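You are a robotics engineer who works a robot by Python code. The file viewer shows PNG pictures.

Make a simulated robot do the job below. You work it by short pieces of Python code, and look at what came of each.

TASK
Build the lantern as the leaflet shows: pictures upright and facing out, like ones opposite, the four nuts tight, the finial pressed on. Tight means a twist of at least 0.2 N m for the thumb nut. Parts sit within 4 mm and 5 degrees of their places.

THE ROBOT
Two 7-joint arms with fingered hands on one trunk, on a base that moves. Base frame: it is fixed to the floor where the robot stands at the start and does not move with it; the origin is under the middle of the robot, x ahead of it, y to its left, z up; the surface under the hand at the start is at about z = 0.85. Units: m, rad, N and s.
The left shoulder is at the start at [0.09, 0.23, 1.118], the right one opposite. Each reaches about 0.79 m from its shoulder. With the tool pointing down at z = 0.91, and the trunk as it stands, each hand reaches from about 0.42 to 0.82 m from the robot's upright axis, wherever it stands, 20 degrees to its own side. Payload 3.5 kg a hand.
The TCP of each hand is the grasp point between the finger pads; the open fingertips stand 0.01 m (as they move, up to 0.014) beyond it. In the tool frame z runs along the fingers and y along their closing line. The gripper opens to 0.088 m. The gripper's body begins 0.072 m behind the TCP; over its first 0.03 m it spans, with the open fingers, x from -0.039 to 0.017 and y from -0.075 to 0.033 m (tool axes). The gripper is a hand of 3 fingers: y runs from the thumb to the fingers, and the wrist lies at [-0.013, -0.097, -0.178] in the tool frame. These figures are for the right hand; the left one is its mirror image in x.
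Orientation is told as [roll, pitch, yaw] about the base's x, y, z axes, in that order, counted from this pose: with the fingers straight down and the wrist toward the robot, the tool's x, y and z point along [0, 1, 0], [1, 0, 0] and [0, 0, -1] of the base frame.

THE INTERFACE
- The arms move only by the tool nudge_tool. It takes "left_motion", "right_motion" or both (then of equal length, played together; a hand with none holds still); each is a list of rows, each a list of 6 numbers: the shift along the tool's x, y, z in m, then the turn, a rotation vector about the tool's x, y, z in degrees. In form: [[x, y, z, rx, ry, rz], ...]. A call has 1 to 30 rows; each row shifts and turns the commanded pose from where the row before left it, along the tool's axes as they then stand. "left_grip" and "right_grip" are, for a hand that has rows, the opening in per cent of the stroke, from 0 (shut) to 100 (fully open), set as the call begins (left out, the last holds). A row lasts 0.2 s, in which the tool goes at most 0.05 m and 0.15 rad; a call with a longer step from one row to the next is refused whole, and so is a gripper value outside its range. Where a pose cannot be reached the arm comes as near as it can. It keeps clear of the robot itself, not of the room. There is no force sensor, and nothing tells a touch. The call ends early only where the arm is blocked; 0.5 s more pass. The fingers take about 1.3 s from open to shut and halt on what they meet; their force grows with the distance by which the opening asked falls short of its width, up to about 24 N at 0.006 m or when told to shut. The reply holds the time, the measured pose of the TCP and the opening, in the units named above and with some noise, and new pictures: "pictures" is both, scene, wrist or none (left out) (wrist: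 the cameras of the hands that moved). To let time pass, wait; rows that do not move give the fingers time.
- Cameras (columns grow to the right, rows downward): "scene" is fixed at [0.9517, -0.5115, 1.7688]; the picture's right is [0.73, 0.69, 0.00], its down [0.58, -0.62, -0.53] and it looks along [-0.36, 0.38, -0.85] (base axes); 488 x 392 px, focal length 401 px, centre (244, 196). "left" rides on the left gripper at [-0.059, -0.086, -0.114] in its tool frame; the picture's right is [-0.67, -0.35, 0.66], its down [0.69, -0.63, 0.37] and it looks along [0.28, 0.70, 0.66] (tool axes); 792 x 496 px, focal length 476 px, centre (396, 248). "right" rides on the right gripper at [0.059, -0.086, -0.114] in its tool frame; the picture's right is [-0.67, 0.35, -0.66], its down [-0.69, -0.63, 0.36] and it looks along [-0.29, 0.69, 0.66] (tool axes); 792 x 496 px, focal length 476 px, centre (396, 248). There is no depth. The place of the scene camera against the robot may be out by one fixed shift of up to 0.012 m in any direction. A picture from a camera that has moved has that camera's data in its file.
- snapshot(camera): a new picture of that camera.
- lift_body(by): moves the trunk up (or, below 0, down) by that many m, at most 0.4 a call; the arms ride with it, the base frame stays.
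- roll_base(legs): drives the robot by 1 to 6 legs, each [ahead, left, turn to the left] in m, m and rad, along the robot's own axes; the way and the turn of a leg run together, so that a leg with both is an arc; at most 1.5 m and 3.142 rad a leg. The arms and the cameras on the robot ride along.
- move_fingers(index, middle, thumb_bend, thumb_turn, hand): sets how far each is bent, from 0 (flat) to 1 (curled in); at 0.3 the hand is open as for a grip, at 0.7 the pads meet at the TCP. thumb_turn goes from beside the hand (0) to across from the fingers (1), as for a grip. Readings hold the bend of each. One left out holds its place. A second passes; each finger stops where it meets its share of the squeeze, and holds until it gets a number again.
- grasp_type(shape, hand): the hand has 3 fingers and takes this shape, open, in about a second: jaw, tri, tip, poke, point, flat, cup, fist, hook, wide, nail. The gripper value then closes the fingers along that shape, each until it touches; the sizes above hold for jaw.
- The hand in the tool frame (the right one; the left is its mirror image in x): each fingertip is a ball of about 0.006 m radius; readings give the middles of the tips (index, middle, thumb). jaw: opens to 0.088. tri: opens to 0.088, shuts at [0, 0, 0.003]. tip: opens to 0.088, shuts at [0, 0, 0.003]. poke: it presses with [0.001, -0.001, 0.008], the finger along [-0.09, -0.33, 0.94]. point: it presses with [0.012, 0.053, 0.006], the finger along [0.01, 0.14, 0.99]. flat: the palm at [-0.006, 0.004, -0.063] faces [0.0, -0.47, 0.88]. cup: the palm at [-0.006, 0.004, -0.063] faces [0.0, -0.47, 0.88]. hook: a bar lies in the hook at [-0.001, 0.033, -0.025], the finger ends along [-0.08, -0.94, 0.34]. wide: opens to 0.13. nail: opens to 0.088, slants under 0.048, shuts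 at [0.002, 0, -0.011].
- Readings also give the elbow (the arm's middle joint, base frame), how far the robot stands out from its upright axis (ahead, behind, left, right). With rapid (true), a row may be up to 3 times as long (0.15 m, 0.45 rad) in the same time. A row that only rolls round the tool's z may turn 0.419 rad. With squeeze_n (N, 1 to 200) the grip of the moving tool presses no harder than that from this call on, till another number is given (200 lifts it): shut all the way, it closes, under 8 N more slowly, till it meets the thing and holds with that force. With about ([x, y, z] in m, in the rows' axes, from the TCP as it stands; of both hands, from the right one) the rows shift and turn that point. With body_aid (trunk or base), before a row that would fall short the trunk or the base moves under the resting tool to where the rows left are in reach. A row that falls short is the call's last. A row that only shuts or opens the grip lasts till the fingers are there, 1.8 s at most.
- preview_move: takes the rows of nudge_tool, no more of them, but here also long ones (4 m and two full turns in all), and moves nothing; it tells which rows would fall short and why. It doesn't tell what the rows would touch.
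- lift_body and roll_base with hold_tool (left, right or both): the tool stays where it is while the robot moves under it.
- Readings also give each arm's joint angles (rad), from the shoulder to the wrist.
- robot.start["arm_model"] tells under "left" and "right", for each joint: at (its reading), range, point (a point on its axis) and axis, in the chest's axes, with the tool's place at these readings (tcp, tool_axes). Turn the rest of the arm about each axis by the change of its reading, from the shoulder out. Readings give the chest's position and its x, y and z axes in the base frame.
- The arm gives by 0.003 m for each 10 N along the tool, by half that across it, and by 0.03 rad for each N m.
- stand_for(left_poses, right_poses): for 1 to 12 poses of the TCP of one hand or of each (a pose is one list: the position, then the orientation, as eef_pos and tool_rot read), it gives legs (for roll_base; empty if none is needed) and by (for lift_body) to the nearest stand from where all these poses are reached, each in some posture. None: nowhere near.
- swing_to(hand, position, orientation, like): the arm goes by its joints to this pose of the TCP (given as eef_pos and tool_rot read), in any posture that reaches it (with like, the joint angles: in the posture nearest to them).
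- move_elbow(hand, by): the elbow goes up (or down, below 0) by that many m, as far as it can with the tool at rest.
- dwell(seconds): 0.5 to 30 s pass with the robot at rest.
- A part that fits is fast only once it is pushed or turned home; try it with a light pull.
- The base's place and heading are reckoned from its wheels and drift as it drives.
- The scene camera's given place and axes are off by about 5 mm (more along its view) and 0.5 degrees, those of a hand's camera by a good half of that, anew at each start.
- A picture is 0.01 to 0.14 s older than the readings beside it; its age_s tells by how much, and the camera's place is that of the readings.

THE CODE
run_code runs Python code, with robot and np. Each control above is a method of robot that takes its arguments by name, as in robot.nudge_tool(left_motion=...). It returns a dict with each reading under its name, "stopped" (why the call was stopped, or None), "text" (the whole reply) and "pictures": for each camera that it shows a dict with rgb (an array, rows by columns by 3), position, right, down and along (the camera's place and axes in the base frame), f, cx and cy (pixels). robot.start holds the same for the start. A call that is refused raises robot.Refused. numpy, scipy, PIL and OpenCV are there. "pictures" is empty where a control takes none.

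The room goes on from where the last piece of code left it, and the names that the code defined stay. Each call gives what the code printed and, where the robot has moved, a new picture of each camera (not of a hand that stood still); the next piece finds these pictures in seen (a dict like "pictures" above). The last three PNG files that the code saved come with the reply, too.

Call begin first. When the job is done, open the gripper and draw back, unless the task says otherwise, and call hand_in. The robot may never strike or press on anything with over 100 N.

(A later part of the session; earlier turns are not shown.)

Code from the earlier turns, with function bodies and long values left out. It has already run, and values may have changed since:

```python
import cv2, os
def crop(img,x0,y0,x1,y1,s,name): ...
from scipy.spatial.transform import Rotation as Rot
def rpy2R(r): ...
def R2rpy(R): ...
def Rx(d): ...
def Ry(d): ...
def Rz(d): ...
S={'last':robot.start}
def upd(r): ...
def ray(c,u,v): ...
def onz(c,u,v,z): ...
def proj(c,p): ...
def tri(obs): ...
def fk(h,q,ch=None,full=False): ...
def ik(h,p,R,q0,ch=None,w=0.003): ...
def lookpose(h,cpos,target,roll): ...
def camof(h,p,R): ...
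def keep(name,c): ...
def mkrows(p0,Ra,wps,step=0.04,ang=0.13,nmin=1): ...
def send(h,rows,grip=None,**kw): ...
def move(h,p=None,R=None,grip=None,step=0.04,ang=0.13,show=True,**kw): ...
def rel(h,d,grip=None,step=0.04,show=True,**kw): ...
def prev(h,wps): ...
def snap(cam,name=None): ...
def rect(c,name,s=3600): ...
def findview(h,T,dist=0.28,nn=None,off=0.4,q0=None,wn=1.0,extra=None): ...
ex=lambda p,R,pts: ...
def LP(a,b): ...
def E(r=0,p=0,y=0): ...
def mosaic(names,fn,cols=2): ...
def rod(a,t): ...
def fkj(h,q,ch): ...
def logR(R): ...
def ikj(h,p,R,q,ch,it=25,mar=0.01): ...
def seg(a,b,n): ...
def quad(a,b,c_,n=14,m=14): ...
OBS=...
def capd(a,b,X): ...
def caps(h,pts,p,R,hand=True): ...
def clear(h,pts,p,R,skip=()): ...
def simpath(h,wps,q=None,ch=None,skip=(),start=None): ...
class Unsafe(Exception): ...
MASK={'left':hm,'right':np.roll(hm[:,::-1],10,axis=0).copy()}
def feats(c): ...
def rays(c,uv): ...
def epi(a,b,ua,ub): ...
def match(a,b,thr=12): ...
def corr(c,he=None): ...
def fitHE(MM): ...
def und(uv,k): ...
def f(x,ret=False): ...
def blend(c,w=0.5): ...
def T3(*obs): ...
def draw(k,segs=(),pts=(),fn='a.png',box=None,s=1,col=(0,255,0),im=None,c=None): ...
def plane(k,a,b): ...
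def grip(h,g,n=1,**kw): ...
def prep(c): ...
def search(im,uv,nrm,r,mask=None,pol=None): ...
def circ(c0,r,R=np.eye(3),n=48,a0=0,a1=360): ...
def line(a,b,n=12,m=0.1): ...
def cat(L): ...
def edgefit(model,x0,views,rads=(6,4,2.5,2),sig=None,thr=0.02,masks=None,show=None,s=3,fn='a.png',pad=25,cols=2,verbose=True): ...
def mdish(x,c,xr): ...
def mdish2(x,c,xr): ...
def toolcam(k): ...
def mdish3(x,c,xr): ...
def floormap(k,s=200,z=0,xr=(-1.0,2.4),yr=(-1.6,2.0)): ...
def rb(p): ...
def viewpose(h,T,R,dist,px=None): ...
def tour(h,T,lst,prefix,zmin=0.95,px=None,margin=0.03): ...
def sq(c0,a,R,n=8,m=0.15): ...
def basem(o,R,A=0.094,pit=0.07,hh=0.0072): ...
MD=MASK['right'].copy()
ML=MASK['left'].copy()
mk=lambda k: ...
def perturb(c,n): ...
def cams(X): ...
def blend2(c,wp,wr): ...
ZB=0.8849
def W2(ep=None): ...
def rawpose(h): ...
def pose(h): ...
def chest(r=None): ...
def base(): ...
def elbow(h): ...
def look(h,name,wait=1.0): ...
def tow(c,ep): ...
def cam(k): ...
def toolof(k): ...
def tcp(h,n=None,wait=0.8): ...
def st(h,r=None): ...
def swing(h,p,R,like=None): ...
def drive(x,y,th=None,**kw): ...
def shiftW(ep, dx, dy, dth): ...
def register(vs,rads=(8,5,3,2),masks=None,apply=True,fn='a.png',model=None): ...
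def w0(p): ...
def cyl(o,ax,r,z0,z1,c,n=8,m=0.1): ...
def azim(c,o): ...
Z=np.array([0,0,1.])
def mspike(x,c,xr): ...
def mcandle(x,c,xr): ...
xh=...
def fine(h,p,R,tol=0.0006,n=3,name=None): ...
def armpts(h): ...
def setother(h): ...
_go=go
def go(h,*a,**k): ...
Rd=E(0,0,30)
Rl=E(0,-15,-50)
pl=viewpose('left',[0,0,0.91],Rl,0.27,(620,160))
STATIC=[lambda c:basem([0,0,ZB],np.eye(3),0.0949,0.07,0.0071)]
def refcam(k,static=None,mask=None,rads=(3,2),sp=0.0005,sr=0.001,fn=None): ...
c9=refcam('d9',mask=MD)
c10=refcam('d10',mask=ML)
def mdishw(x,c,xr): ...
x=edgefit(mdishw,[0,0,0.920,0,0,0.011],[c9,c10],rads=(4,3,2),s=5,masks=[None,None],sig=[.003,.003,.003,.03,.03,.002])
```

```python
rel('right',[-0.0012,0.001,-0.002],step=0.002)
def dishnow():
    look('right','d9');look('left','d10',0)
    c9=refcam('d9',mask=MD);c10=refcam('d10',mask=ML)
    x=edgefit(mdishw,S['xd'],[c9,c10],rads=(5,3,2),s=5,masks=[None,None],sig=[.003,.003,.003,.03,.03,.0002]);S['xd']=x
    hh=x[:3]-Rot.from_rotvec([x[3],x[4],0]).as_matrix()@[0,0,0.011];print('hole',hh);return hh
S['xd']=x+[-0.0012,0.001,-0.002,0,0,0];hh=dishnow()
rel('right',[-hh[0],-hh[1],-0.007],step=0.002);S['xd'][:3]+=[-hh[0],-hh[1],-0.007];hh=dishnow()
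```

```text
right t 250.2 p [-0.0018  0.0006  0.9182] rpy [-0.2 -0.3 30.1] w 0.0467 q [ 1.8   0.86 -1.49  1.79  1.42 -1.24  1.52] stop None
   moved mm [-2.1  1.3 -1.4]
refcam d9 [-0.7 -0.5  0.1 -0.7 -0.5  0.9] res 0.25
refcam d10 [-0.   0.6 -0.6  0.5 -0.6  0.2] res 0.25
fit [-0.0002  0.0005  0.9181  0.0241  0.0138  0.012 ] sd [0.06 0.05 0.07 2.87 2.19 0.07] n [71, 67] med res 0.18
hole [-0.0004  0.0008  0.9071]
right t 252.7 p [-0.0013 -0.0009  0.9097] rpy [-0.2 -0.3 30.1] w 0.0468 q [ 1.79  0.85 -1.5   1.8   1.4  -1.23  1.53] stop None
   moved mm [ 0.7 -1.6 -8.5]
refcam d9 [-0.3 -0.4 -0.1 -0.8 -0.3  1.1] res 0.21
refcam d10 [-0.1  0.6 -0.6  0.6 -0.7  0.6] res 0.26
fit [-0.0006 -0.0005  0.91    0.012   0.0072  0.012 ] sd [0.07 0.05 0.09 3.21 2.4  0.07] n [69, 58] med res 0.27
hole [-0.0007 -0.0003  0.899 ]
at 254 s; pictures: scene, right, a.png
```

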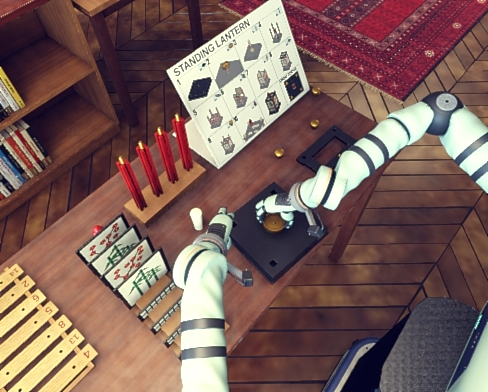

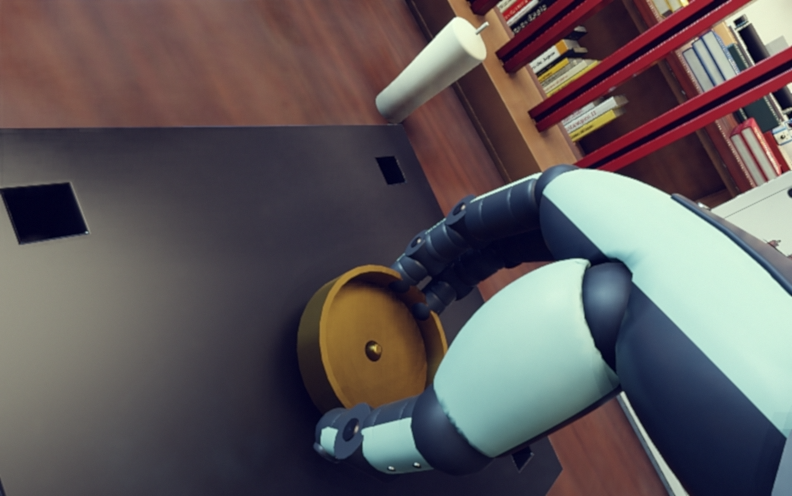

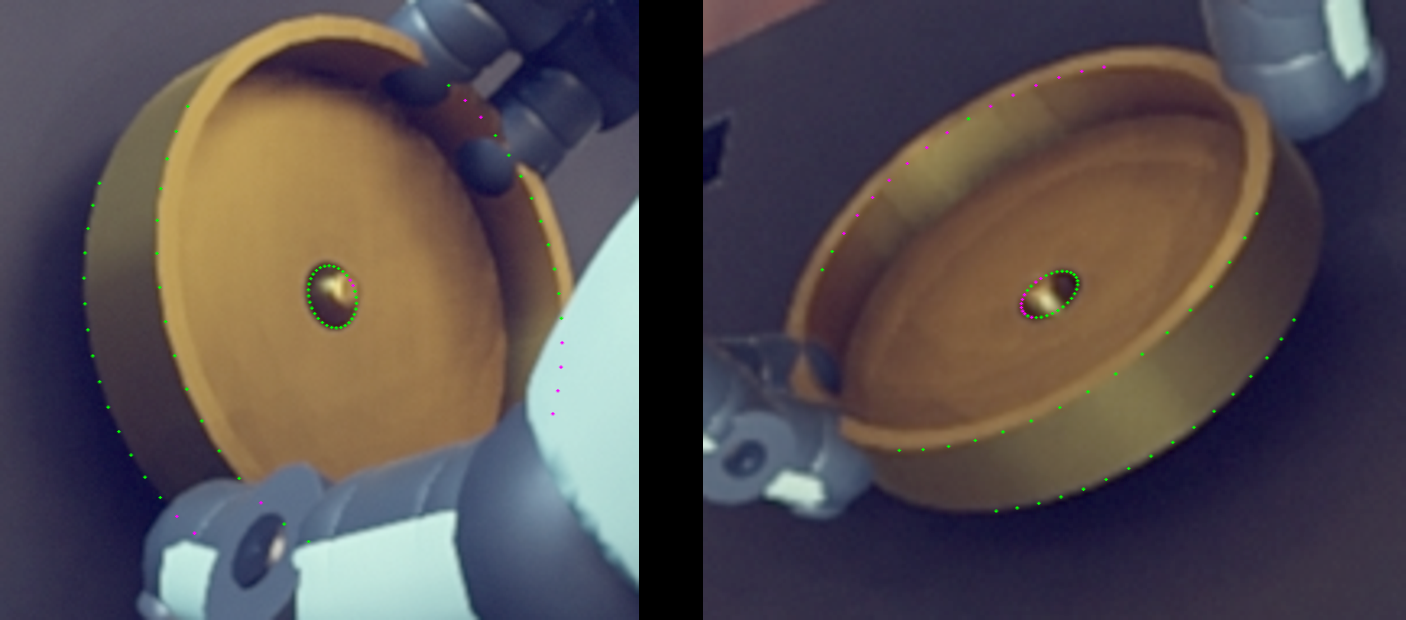

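```python
rel('right',[0.0004,0.0002,-0.0132],step=0.003)
S['xd'][:3]+=[0.0004,0.0002,-0.013];hh=dishnow()
grip('right',80,n=3)
rel('right',[0,0,0.05],step=0.01)
look('right','d11');look('left','d12',0)
def mdishw2(x,c,xr):
    R=Rot.from_rotvec([x[3],x[4],0]).as_matrix();o=x[:3];a=azim(c,xr)
    return cat([circ(o,0.0274,R,a0=a-70,a1=a+70,n=16),circ(o,0.0248,R,a0=a+110,a1=a+250,n=16),circ(o-R@[0,0,0.012],0.0274,R,a0=a-40,a1=a+40,n=16)])
x=edgefit(mdishw2,[0,0,0.897,0,0],[refcam('d11'),refcam('d12',mask=ML)],rads=(4,3,2),s=5,sig=[.003,.003,.003,.03,.03],fn='b.png')
```

```text
right t 255.2 p [-0.0005 -0.      0.899 ] rpy [-0.2 -0.3 30.1] w 0.0469 q [ 1.76  0.84 -1.5   1.79  1.37 -1.22  1.54] stop None
   moved mm [  0.8   0.9 -10.8]
refcam d9 [ 0.3 -0.5 -0.  -1.1 -1.1  0.5] res 0.21
refcam d10 [ 0.4  0.5 -0.6  0.3  0.3  0.6] res 0.27
fit [-0.0004 -0.0005  0.8987 -0.0125  0.0057  0.0119] sd [0.07 0.06 0.09 3.14 2.54 0.08] n [66, 67] med res 0.29
hole [-0.0005 -0.0006  0.8877]
right t 257.9 p [-0.0006  0.0014  0.8977] rpy [-0.2 -0.3 30.1] w 0.0687 q [ 1.76  0.84 -1.5   1.79  1.36 -1.22  1.54] stop None
right t 259.4 p [-0.0005 -0.0003  0.9472] rpy [-0.2 -0.5 30.1] w 0.0687 q [ 1.85  0.88 -1.47  1.8   1.51 -1.27  1.5 ] stop None
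   moved mm [ 0.1 -1.7 49.5]
refcam d11 [ 0.3 -0.6 -0.4 -0.8  0.   1. ] res 0.33
refcam d12 [-0.1 -0.6 -0.4  2.9 -0.2  1.9] res 0.38
fit [-0.0008 -0.0002  0.8978 -0.0468 -0.0015] sd [0.09 0.09 0.12 4.01 4.34] n [37, 47] med res 0.35
at 260 s; pictures: scene, right, a.png, b.png
```

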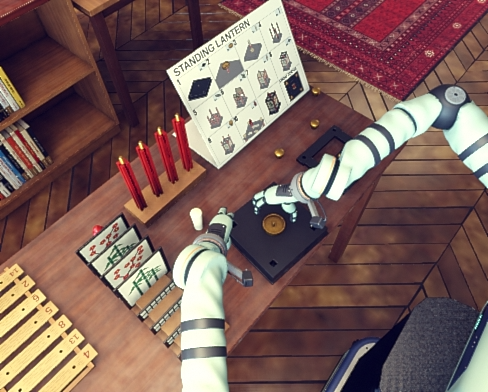

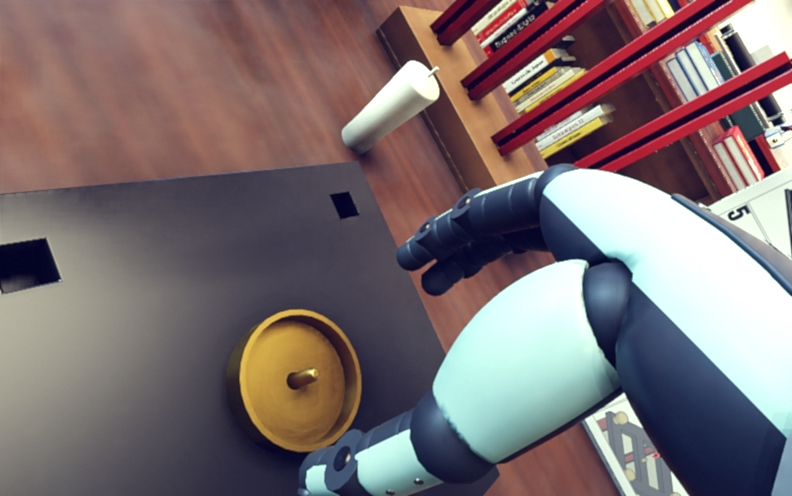

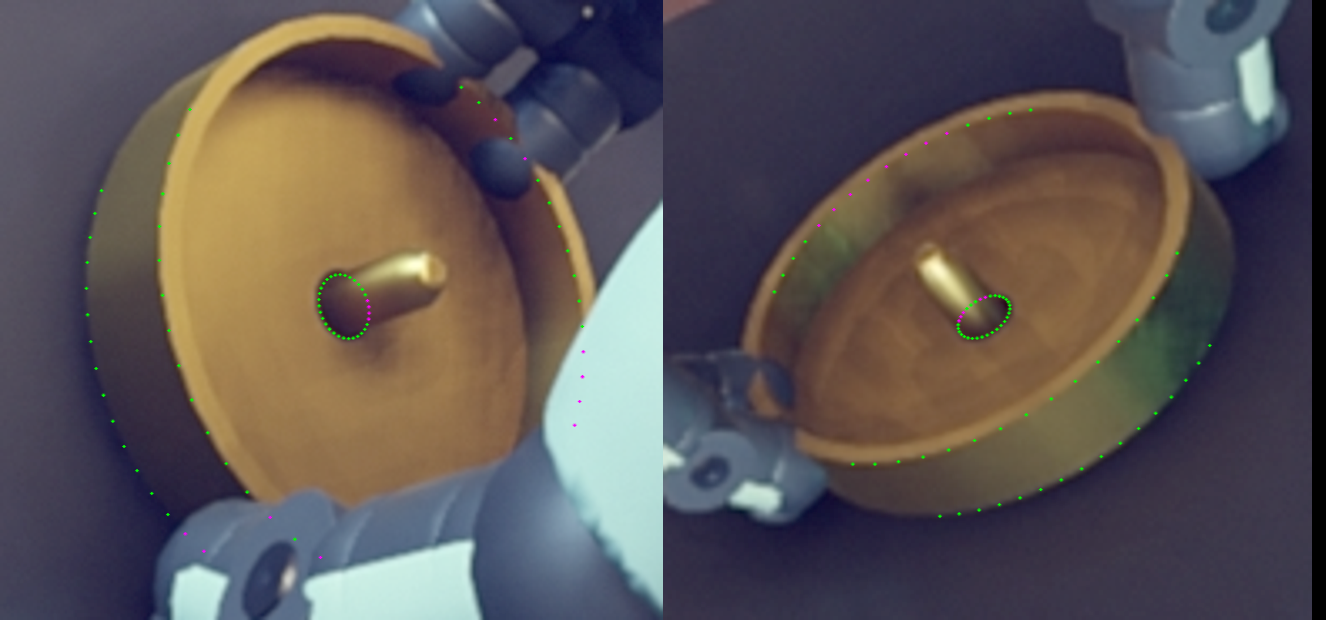

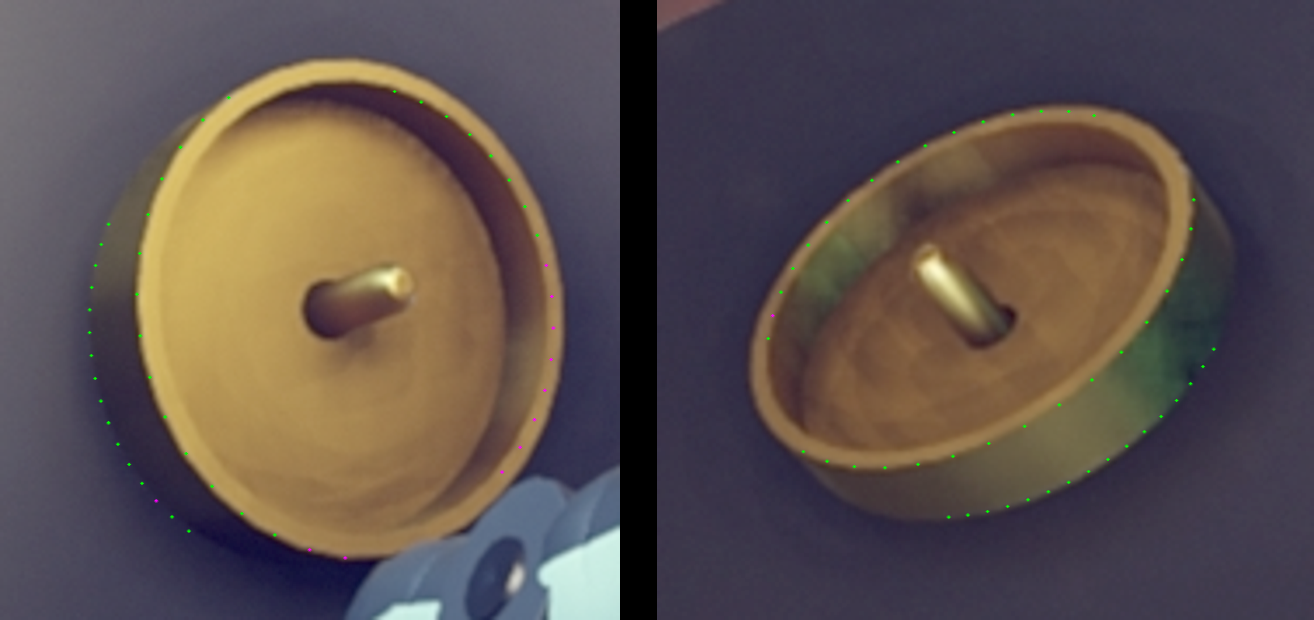

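```python
go('right',[-0.08,-0.17,1.03],E(0,0,20),grip=100)
go('left',[0.06,0.128,1.0],E(0,0,-10),grip=60)
go('left',[0.1415,0.1278,0.96],E(0,0,0));look('left','k1')
def mcandle(x,c,xr):
    a=azim(c,xr);o=np.array([x[0],x[1],x[2]]);R=Rot.from_rotvec([x[3],x[4],0]).as_matrix()
    v=R.T@(c['position']-o);a=np.degrees(np.arctan2(v[1],v[0]))
    L=[circ(o,x[5],R,n=24,a0=a+95,a1=a+265),circ(o-R[:,2]*0.071,x[6],R,n=12,a0=a-60,a1=a+60)]
    top=cyl(o,R[:,2],x[5],-0.001,0,c,2);bot=cyl(o,R[:,2],x[6],-0.071,-0.070,c,2)
    for t_,b_ in zip(top,bot): L.append(line(t_[0][0],b_[0][0],14,0.06))
    return cat(L)
xc=edgefit(mcandle,[0.1415,0.1278,0.921,0,0,0.013,0.010],['k1','d11','d9','cr3','cl9','cr5'],rads=(4,3,2),s=4,pad=20,cols=3,sig=[.003,.003,.003,.001,.001,.002,.002])
```

```text
right t 262.7 p [-0.0805 -0.17    1.0296] rpy [-0.1  0.1 20.4] w 0.086 q [ 1.97  1.5  -1.42  2.32  1.78 -1.42  1.59] stop None
   err mm [-0.5  0.  -0.4] deg [-0.1  0.1  0.4] clear (np.float64(0.206), 'upper', 'table')
left t 265.5 p [0.0569 0.1273 1.0019] rpy [  0.3  -0.4 -10.1] w 0.0515 q [ 1.83  0.87 -1.36  1.42  1.7  -1.24  1.04] stop None
   err mm [-3.1 -0.7  1.9] deg [ 0.2 -0.4 -0.1] clear (np.float64(0.099), 'palm', 'panels')
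left t 266.7 p [0.1409 0.1285 0.9577] rpy [0.1 0.5 0. ] w 0.0515 q [ 1.8   0.52 -1.35  0.81  1.67 -1.2   0.9 ] stop None
   err mm [-0.6  0.7 -2.3] deg [0.1 0.5 0. ] clear (np.float64(0.077), 'palm', 'panels')
fit [ 0.1408  0.1276  0.9204 -0.0005 -0.0001  0.0137  0.0106] sd [0.1  0.07 0.08 0.88 0.93 0.07 0.07] n [40, 62, 57, 62, 62, 60] med res 0.42
at 268 s; pictures: scene, right, left
```

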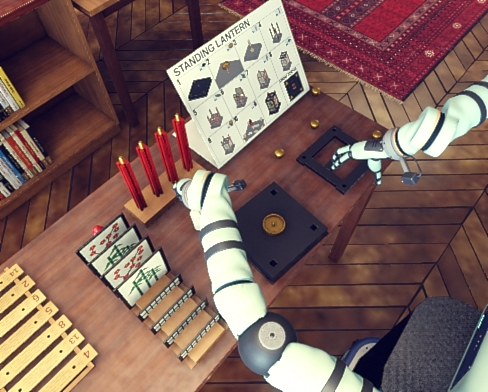

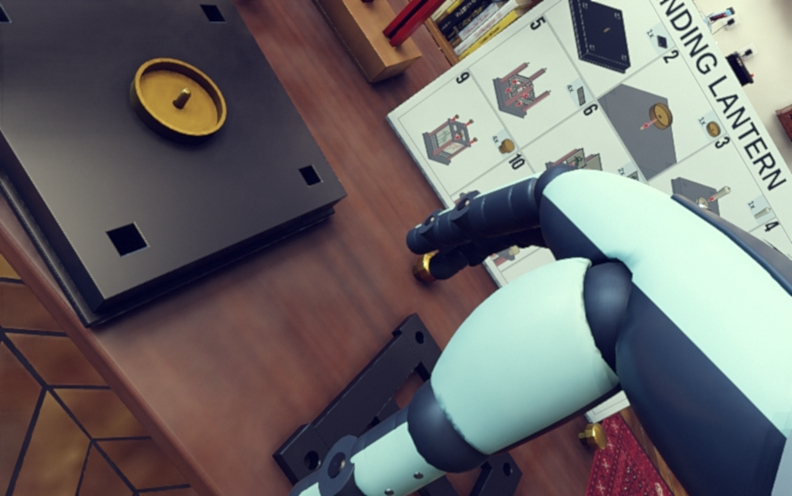

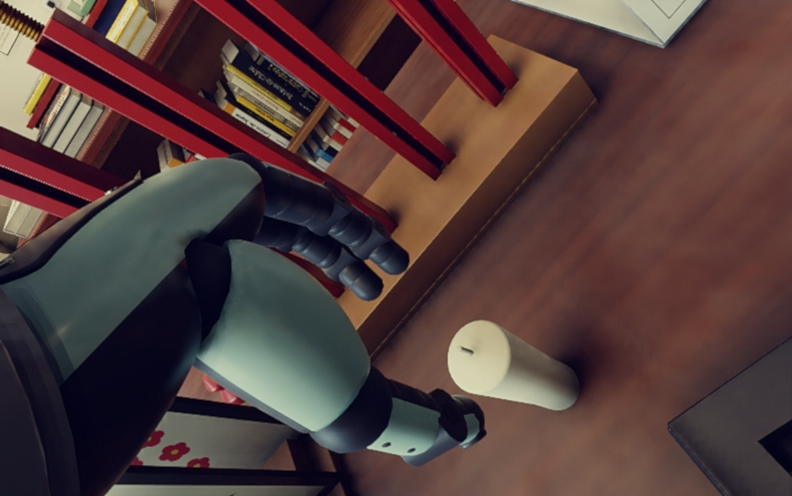

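```python
fine('left',[0.1410,0.1264,0.935],E(),n=2)
rel('left',[0,0,-0.031],step=0.008)
fine('left',[0.1410,0.1264,0.904],E(),n=1)
grip('left',0,squeeze_n=10);upd(robot.dwell(seconds=1));print(S['last']['left_fingertips'],S['last']['left_grip_width'])
look('left','k2',0)
rel('left',[0,0,0.03],step=0.006)
look('left','k3');print(S['last']['left_fingertips'],S['last']['left_grip_width']);mosaic(['k2','k3'],'a.png')
```

```text
fine err mm [ 0.2 -0.6 -0.5] deg [-0.17  0.17  0.05] tries 2
left t 273.4 p [0.141  0.1266 0.906 ] rpy [-0.2  0.2  0.1] w 0.0515 q [ 1.73  0.51 -1.41  0.83  1.6  -1.08  0.93] stop None
   moved mm [  0.1   0.5 -28.8]
fine err mm [-1.3 -0.7 -0.5] deg [ 0.26 -0.2   0.01] tries 1
left t 277.4 p [0.1396 0.1253 0.9031] rpy [ 0.2 -0.2  0. ] w 0.0189 q [ 1.73  0.51 -1.42  0.84  1.58 -1.07  0.94] stop None
[[-0.0053, 0.0145, 0.0038], [0.0096, 0.0138, 0.0029], [0.0004, -0.0181, 0.0021]] 0.0189
left t 279.7 p [0.1403 0.126  0.9326] rpy [ 0.2 -0.2  0. ] w 0.0189 q [ 1.77  0.52 -1.39  0.85  1.62 -1.13  0.93] stop None
   moved mm [ 0.7  0.7 29.5]
[[-0.0053, 0.0145, 0.0038], [0.0096, 0.0138, 0.0029], [0.0004, -0.0181, 0.0021]] 0.0189
at 281 s; pictures: scene, left, a.png
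```

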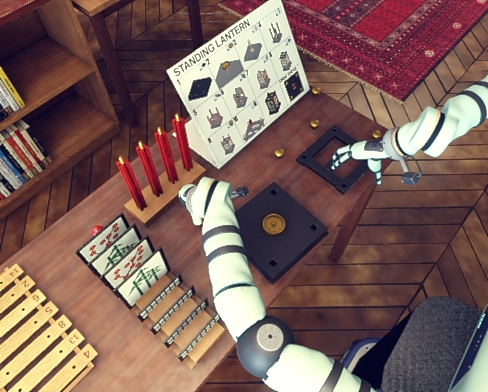

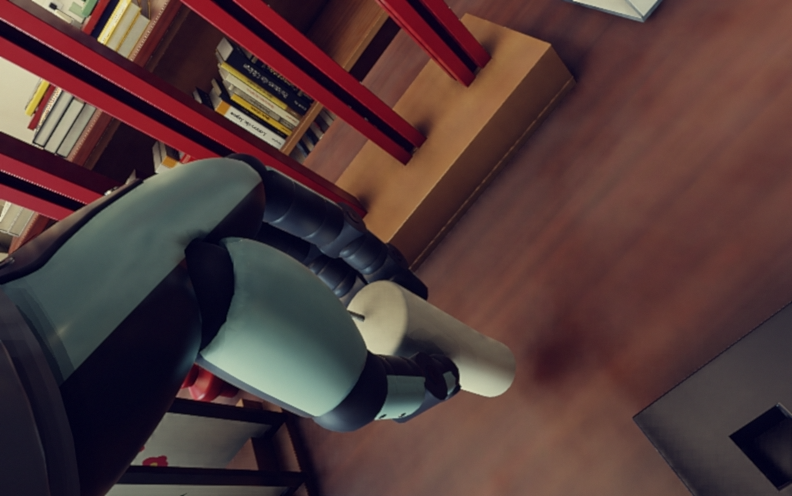

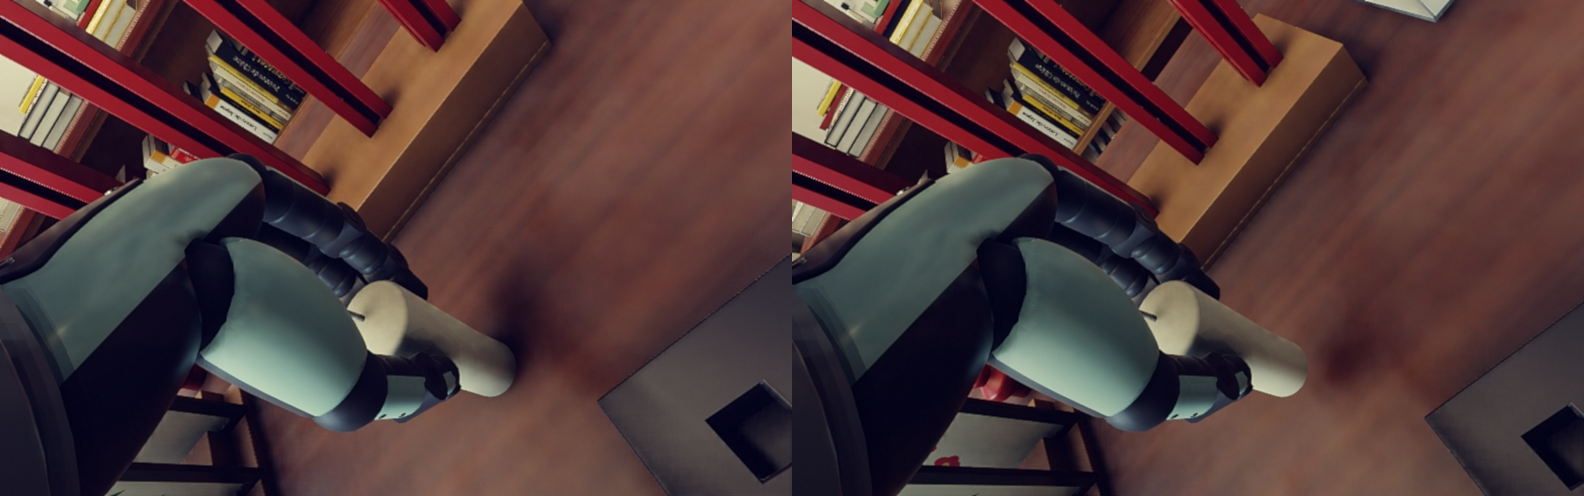

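```python
del OBS['candle']
Rk=E(0,0,-25)
go('left',[0.10,0.10,0.985],E(0,0,-10))
go('left',[0.0,0.0,0.985],Rk)
fine('left',[0.0,-0.001,0.967],Rk,n=1)
Rr_=E(0,-20,50);pr=viewpose('right',[0,0,0.92],Rr_,0.26,(170,170));print(pr)
go('right',pr,Rr_)
def candlenow(x0):
    look('right','k5');look('left','k4',0)
    MLc=ML.copy();cv2.circle(MLc,(480,360),45,0,-1)
    cs=[refcam('k4',mask=MLc),refcam('k5')]
    m4=np.ones((496,792),np.uint8)*255;cv2.fillPoly(m4,[np.array([(0,0),(330,150),(432,275),(432,305),(400,290),(350,280),(372,350),(450,345),(468,370),(465,400),(400,496),(0,496)])],0)
    x=edgefit(mcandle,x0,cs,rads=(8,5,3,2),s=4,masks=[m4,MASK['right']],sig=[.005,.005,.005,.05,.05,.0001,.0001])
    R=Rot.from_rotvec([x[3],x[4],0]).as_matrix();b=x[:3]-R[:,2]*0.071;print('foot',b,'tilt',np.degrees(x[3:5]));return x,b
xk,bk=candlenow([0,0,0.967+0.017,0,0,0.0137,0.0106])
```

```text
left t 281.9 p [0.0988 0.1004 0.9858] rpy [ -0.1  -0.1 -10.4] w 0.0175 q [ 1.83  0.67 -1.36  1.14  1.72 -1.21  0.91] stop None
   err mm [-1.2  0.4  0.8] deg [-0.1 -0.  -0.4] clear (np.float64(0.081), 'palm', 'panels')
left t 283.4 p [ 0.0015 -0.0005  0.9844] rpy [  0.1  -0.2 -24.7] w 0.0179 q [ 1.87  0.71 -1.38  1.59  1.66 -1.21  1.12] stop None
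   err mm [ 1.5 -0.5 -0.6] deg [-0.  -0.2  0.3] clear (np.float64(0.111), 'cam', 'other')
fine err mm [ 0.5 -0.2 -1.3] deg [-0.06  0.04 -0.13] tries 1
[ 0.0125 -0.1293  0.9908]
right t 288.6 p [ 0.0148 -0.1284  0.9909] rpy [  0.  -20.   49.8] w 0.086 q [ 1.61  1.46 -1.33  2.05  1.43 -0.59  0.69] stop None
   err mm [2.4 0.9 0.1] deg [-0.   0.  -0.2] clear (np.float64(0.1), 'palm', 'other')
refcam k4 [ 0.4 -0.2 -0.5 -0.   0.6  0.5] res 0.12
refcam k5 [ 0.2  0.4  0.4  0.9 -0.4 -0.6] res 0.15
fit [ 0.0004  0.0014  0.9833  0.0076 -0.0082  0.0137  0.0107] sd [0.15 0.18 0.09 3.34 2.73 0.07 0.06] n [25, 58] med res 0.32
foot [0.001  0.0019 0.9124] tilt [ 0.4377 -0.471 ]
at 290 s; pictures: scene, right, left, a.png
```

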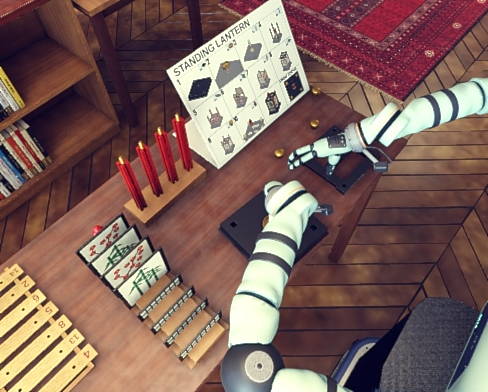

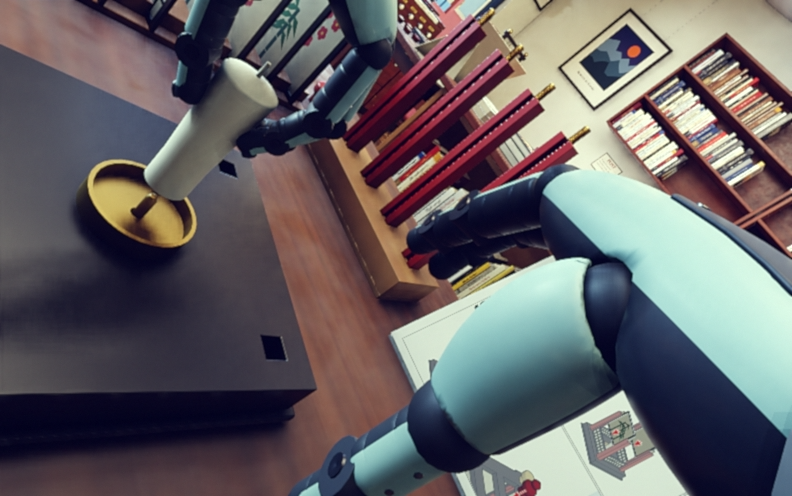

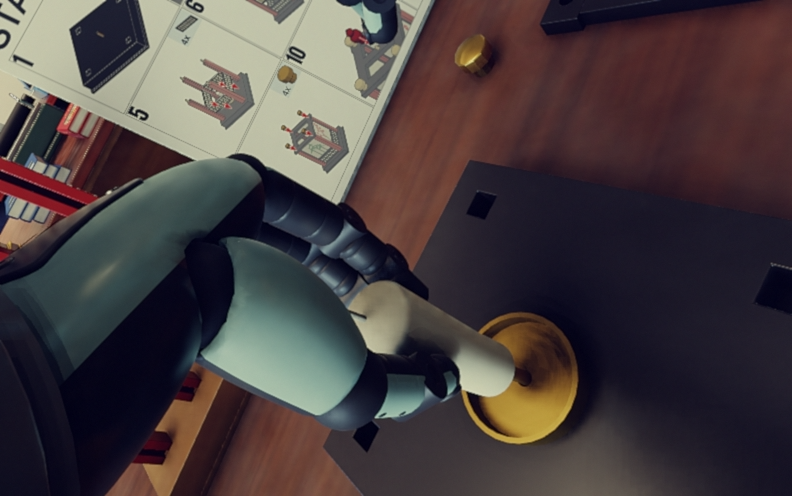

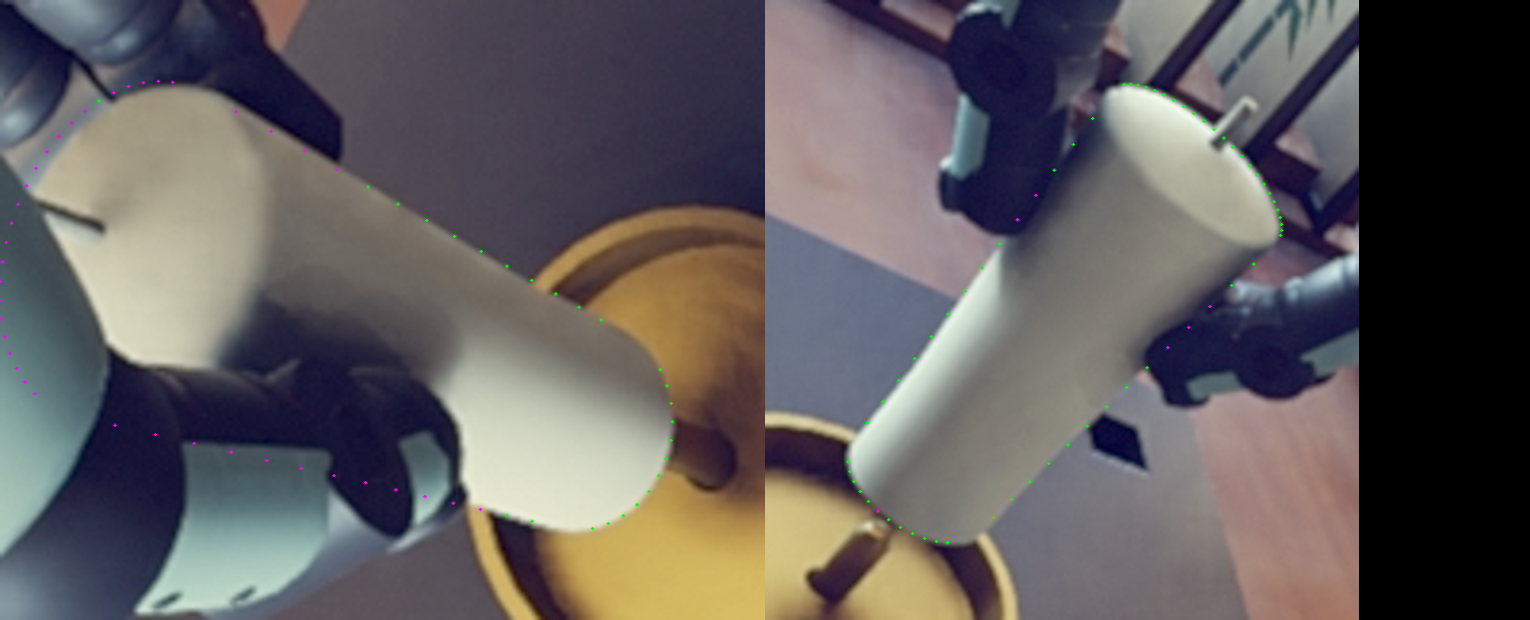

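```python
d=np.array([-bk[0],-bk[1],0.9055-bk[2]]);rel('left',d,step=0.003);xk[:3]+=d;xk,bk=candlenow(xk)
d=np.array([-0.8*bk[0],-0.8*bk[1],0]);rel('left',d,step=0.003);xk[:3]+=d
rel('left',[0,0,-0.008],step=0.002);xk[2]-=0.008;xk,bk=candlenow(xk)
```

```text
left t 290.6 p [-0.0005 -0.0028  0.958 ] rpy [ -0.1   0.  -25.1] w 0.0185 q [ 1.85  0.7  -1.38  1.61  1.61 -1.19  1.14] stop None
   moved mm [-1.2 -1.3 -7.5]
refcam k4 [ 0.  -0.2 -0.3  0.1  0.6  0.5] res 0.16
refcam k5 [ 0.4  0.5  0.4  0.8  0.  -0.7] res 0.15
fit [-0.0005 -0.0009  0.9767  0.0111 -0.0117  0.0136  0.0108] sd [0.15 0.17 0.09 3.07 2.76 0.07 0.06] n [25, 57] med res 0.32
foot [ 0.0003 -0.0001  0.9057] tilt [ 0.6343 -0.6713]
left t 292.1 p [ 0.0004 -0.0022  0.9604] rpy [ -0.1   0.  -25.1] w 0.0185 q [ 1.85  0.71 -1.38  1.61  1.61 -1.19  1.13] stop None
   moved mm [1.  0.6 2.2]
left t 293.1 p [-0.0003 -0.0013  0.9529] rpy [ -0.1   0.  -25.1] w 0.0185 q [ 1.84  0.7  -1.39  1.61  1.59 -1.18  1.14] stop None
   moved mm [-0.8  0.8 -7.5]
refcam k4 [ 0.3  0.7  0.9  0.3 -0.4  0.6] res 0.13
refcam k5 [ 0.2  0.4  0.6  0.2 -0.3  0. ] res 0.2
fit [ 0.     -0.      0.9689  0.0061 -0.0054  0.0135  0.0108] sd [0.14 0.18 0.1  3.18 2.7  0.07 0.06] n [27, 58] med res 0.31
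foot [0.0004 0.0004 0.8979] tilt [ 0.3485 -0.3113]
at 294 s; pictures: scene, left, a.png
```

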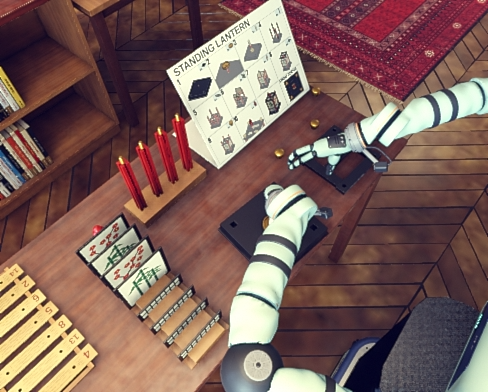

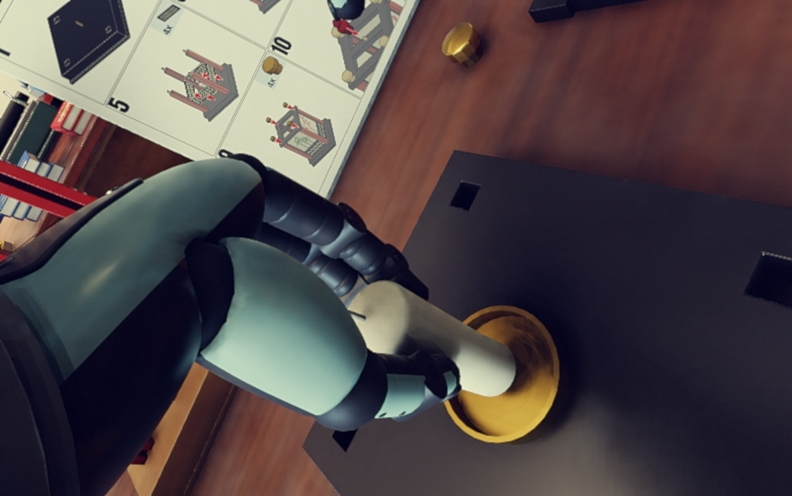

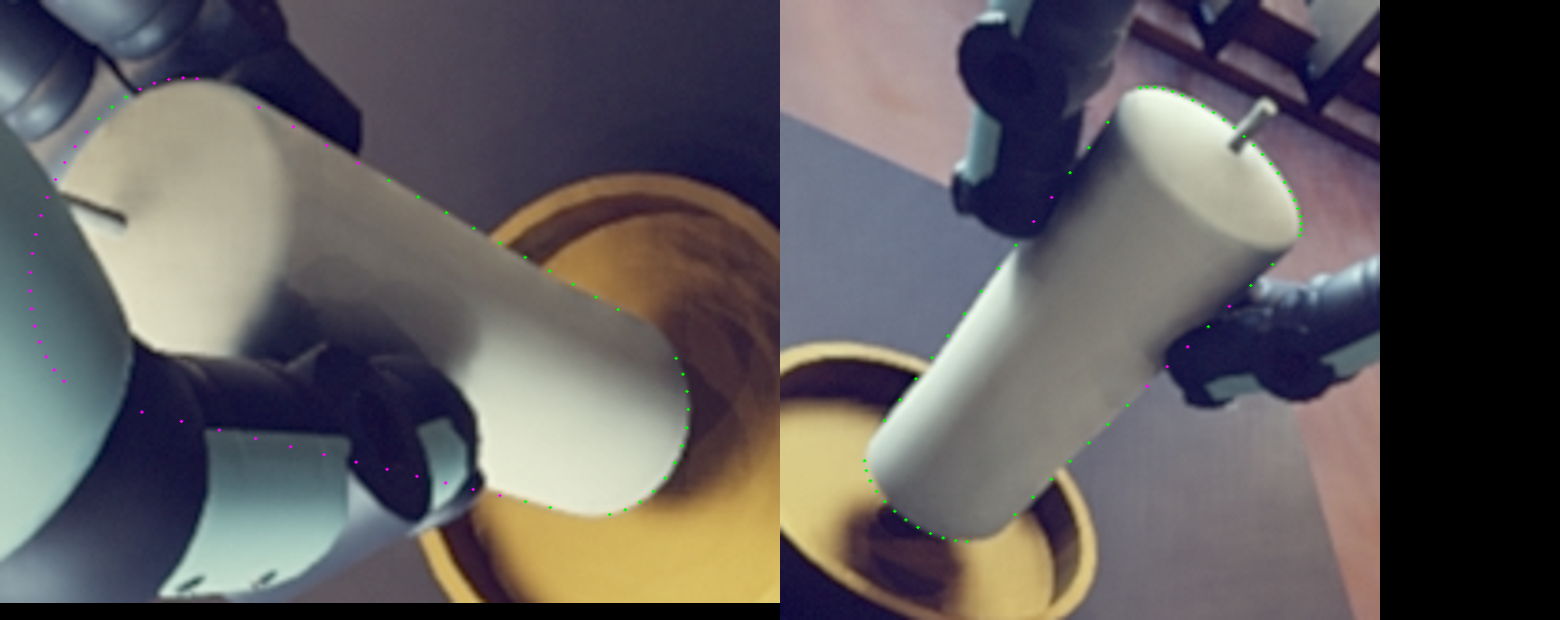

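```python
rel('left',[0,0,-0.0125],step=0.002);xk[2]-=0.0105;xk,bk=candlenow(xk)
def mdishw3(x,c,xr):
    R=Rot.from_rotvec([x[3],x[4],0]).as_matrix();o=x[:3];a=azim(c,xr)
    return cat([circ(o,0.0274,R,a0=a-110,a1=a+110,n=30),circ(o-R@[0,0,0.012],0.0274,R,a0=a-40,a1=a+40,n=10)])
x=edgefit(mdishw3,[0,0,0.897,0,0],[refcam('k5'),refcam('k4',mask=ML)],rads=(3,2),s=5,sig=[.003,.003,.003,.03,.03],fn='b.png')
```

```text
left t 295.8 p [-0.0002 -0.0025  0.9404] rpy [ -0.1  -0.1 -25.1] w 0.0203 q [ 1.82  0.69 -1.4   1.61  1.56 -1.17  1.14] stop None
   moved mm [  0.1  -1.1 -12.5]
refcam k4 [ 0.2 -0.1  0.   0.1  0.2  0.2] res 0.12
refcam k5 [ 0.3  0.5  0.2  0.6 -0.2  0.1] res 0.16
fit [ 0.0002 -0.0006  0.9588  0.0125  0.002   0.0135  0.0108] sd [0.14 0.17 0.11 3.14 2.56 0.07 0.06] n [27, 58] med res 0.2
foot [0.     0.0002 0.8879] tilt [0.7138 0.1136]
refcam k5 [ 0.3  0.5  0.2  0.6 -0.2  0.1] res 0.16
refcam k4 [ 0.2 -0.1  0.   0.1  0.2  0.2] res 0.12
fit [-0.0004  0.0004  0.8968 -0.0035  0.0002] sd [0.08 0.07 0.18 6.4  7.16] n [32, 22] med res 0.17
at 297 s; pictures: scene, left, a.png, b.png
```

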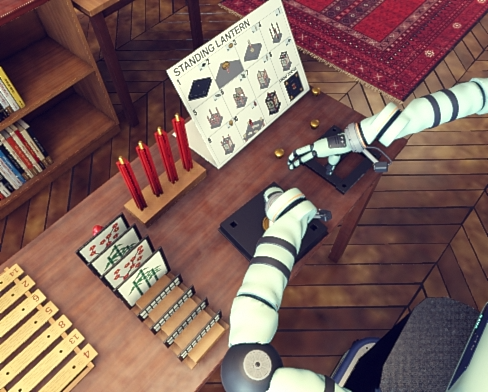

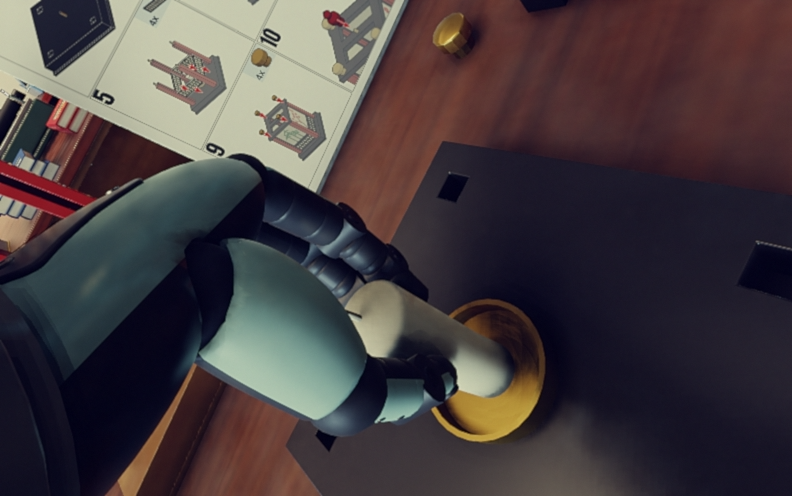

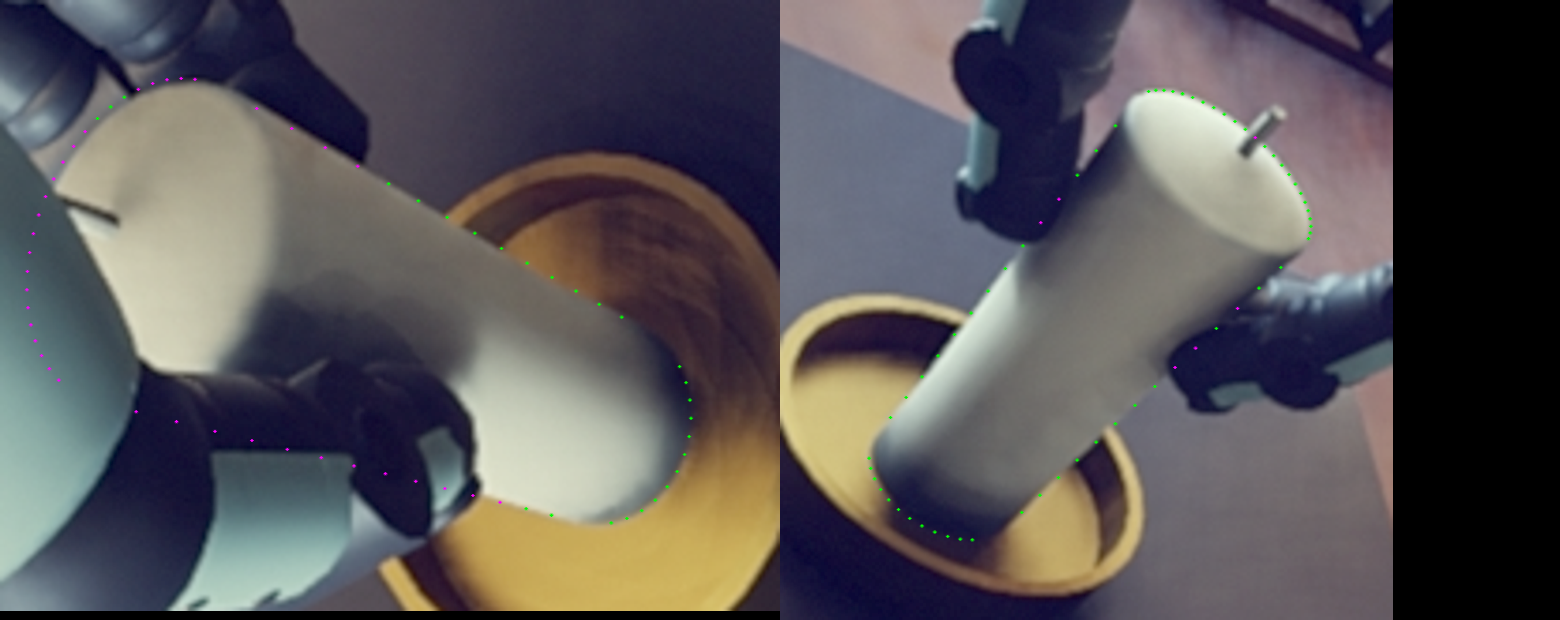

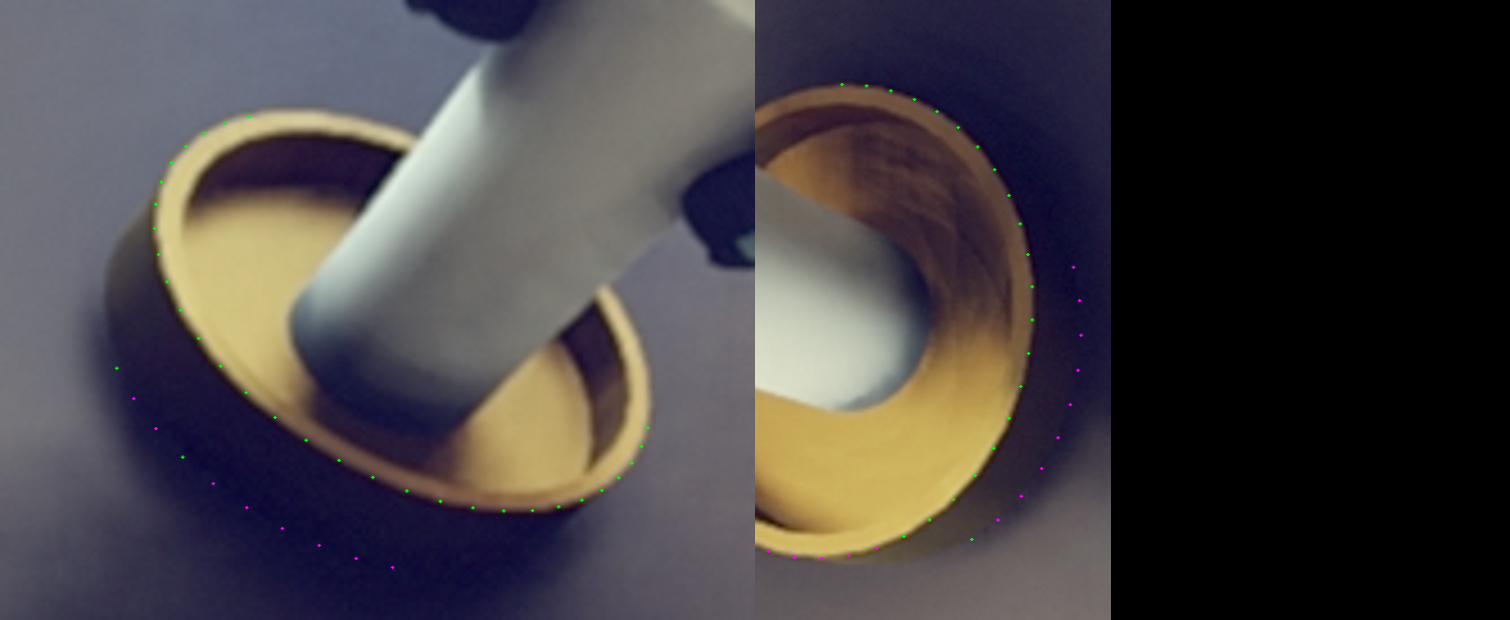

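```python
grip('left',0,n=2,squeeze_n=18)
rel('left',[0,0,-0.003],step=0.0015);xk,bk=candlenow(xk)
rel('left',[0,0,0.003],step=0.0015)
grip('left',60,n=3)
rel('left',[0,0,0.07],step=0.012)
look('right','k7');look('left','k6',0)
xk=edgefit(mcandle,xk,[refcam('k6',mask=ML),refcam('k7')],rads=(5,3,2),s=4,masks=[ML,MASK['right']],sig=[.005,.005,.005,.05,.05,.0001,.0001])
OBS['candle']=seg([0,0,0.89],[0,0,0.968],5)
```

```text
left t 297.5 p [-0.0001 -0.0027  0.9404] rpy [ -0.1   0.  -25.1] w 0.0182 q [ 1.82  0.69 -1.4   1.61  1.56 -1.17  1.14] stop None
left t 298.1 p [-0.0004 -0.0024  0.9399] rpy [ -0.1  -0.1 -25.1] w 0.0176 q [ 1.81  0.69 -1.4   1.61  1.56 -1.16  1.14] stop None
   moved mm [-0.3  0.3 -0.5]
refcam k4 [ 0.3 -0.2 -0.4  0.2  0.5  0.8] res 0.15
refcam k5 [ 0.2  0.4  0.1  0.9 -0.6  0.2] res 0.18
fit [-0.     -0.0004  0.9588  0.0092 -0.0028  0.0134  0.0108] sd [0.13 0.17 0.11 3.1  2.51 0.07 0.06] n [24, 59] med res 0.2
foot [0.0002 0.0002 0.8878] tilt [ 0.5283 -0.1618]
left t 299.6 p [-0.     -0.0026  0.9404] rpy [ -0.1   0.  -25.1] w 0.0175 q [ 1.82  0.69 -1.39  1.61  1.56 -1.17  1.14] stop None
   moved mm [ 0.3 -0.1  0.5]
left t 301.6 p [ 0.0004 -0.0032  0.9396] rpy [ -0.1   0.  -25.1] w 0.0522 q [ 1.82  0.69 -1.4   1.61  1.56 -1.17  1.15] stop None
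left t 303.3 p [ 0.0008 -0.0028  1.0105] rpy [ -0.1   0.  -25.1] w 0.0522 q [ 1.93  0.72 -1.34  1.57  1.74 -1.27  1.1 ] stop None
   moved mm [ 0.4  0.3 70.9]
refcam k6 [ 0.1  0.9 -0.2  0.6 -0.   0.4] res 0.1
refcam k7 [ 0.2  0.5  0.2  0.6 -0.4 -0.1] res 0.17
fit [-0.0001 -0.0004  0.9586  0.0096 -0.012   0.0135  0.0108] sd [0.09 0.09 0.09 2.2  2.23 0.06 0.06] n [51, 64] med res 0.3
at 304 s; pictures: scene, left, a.png
```

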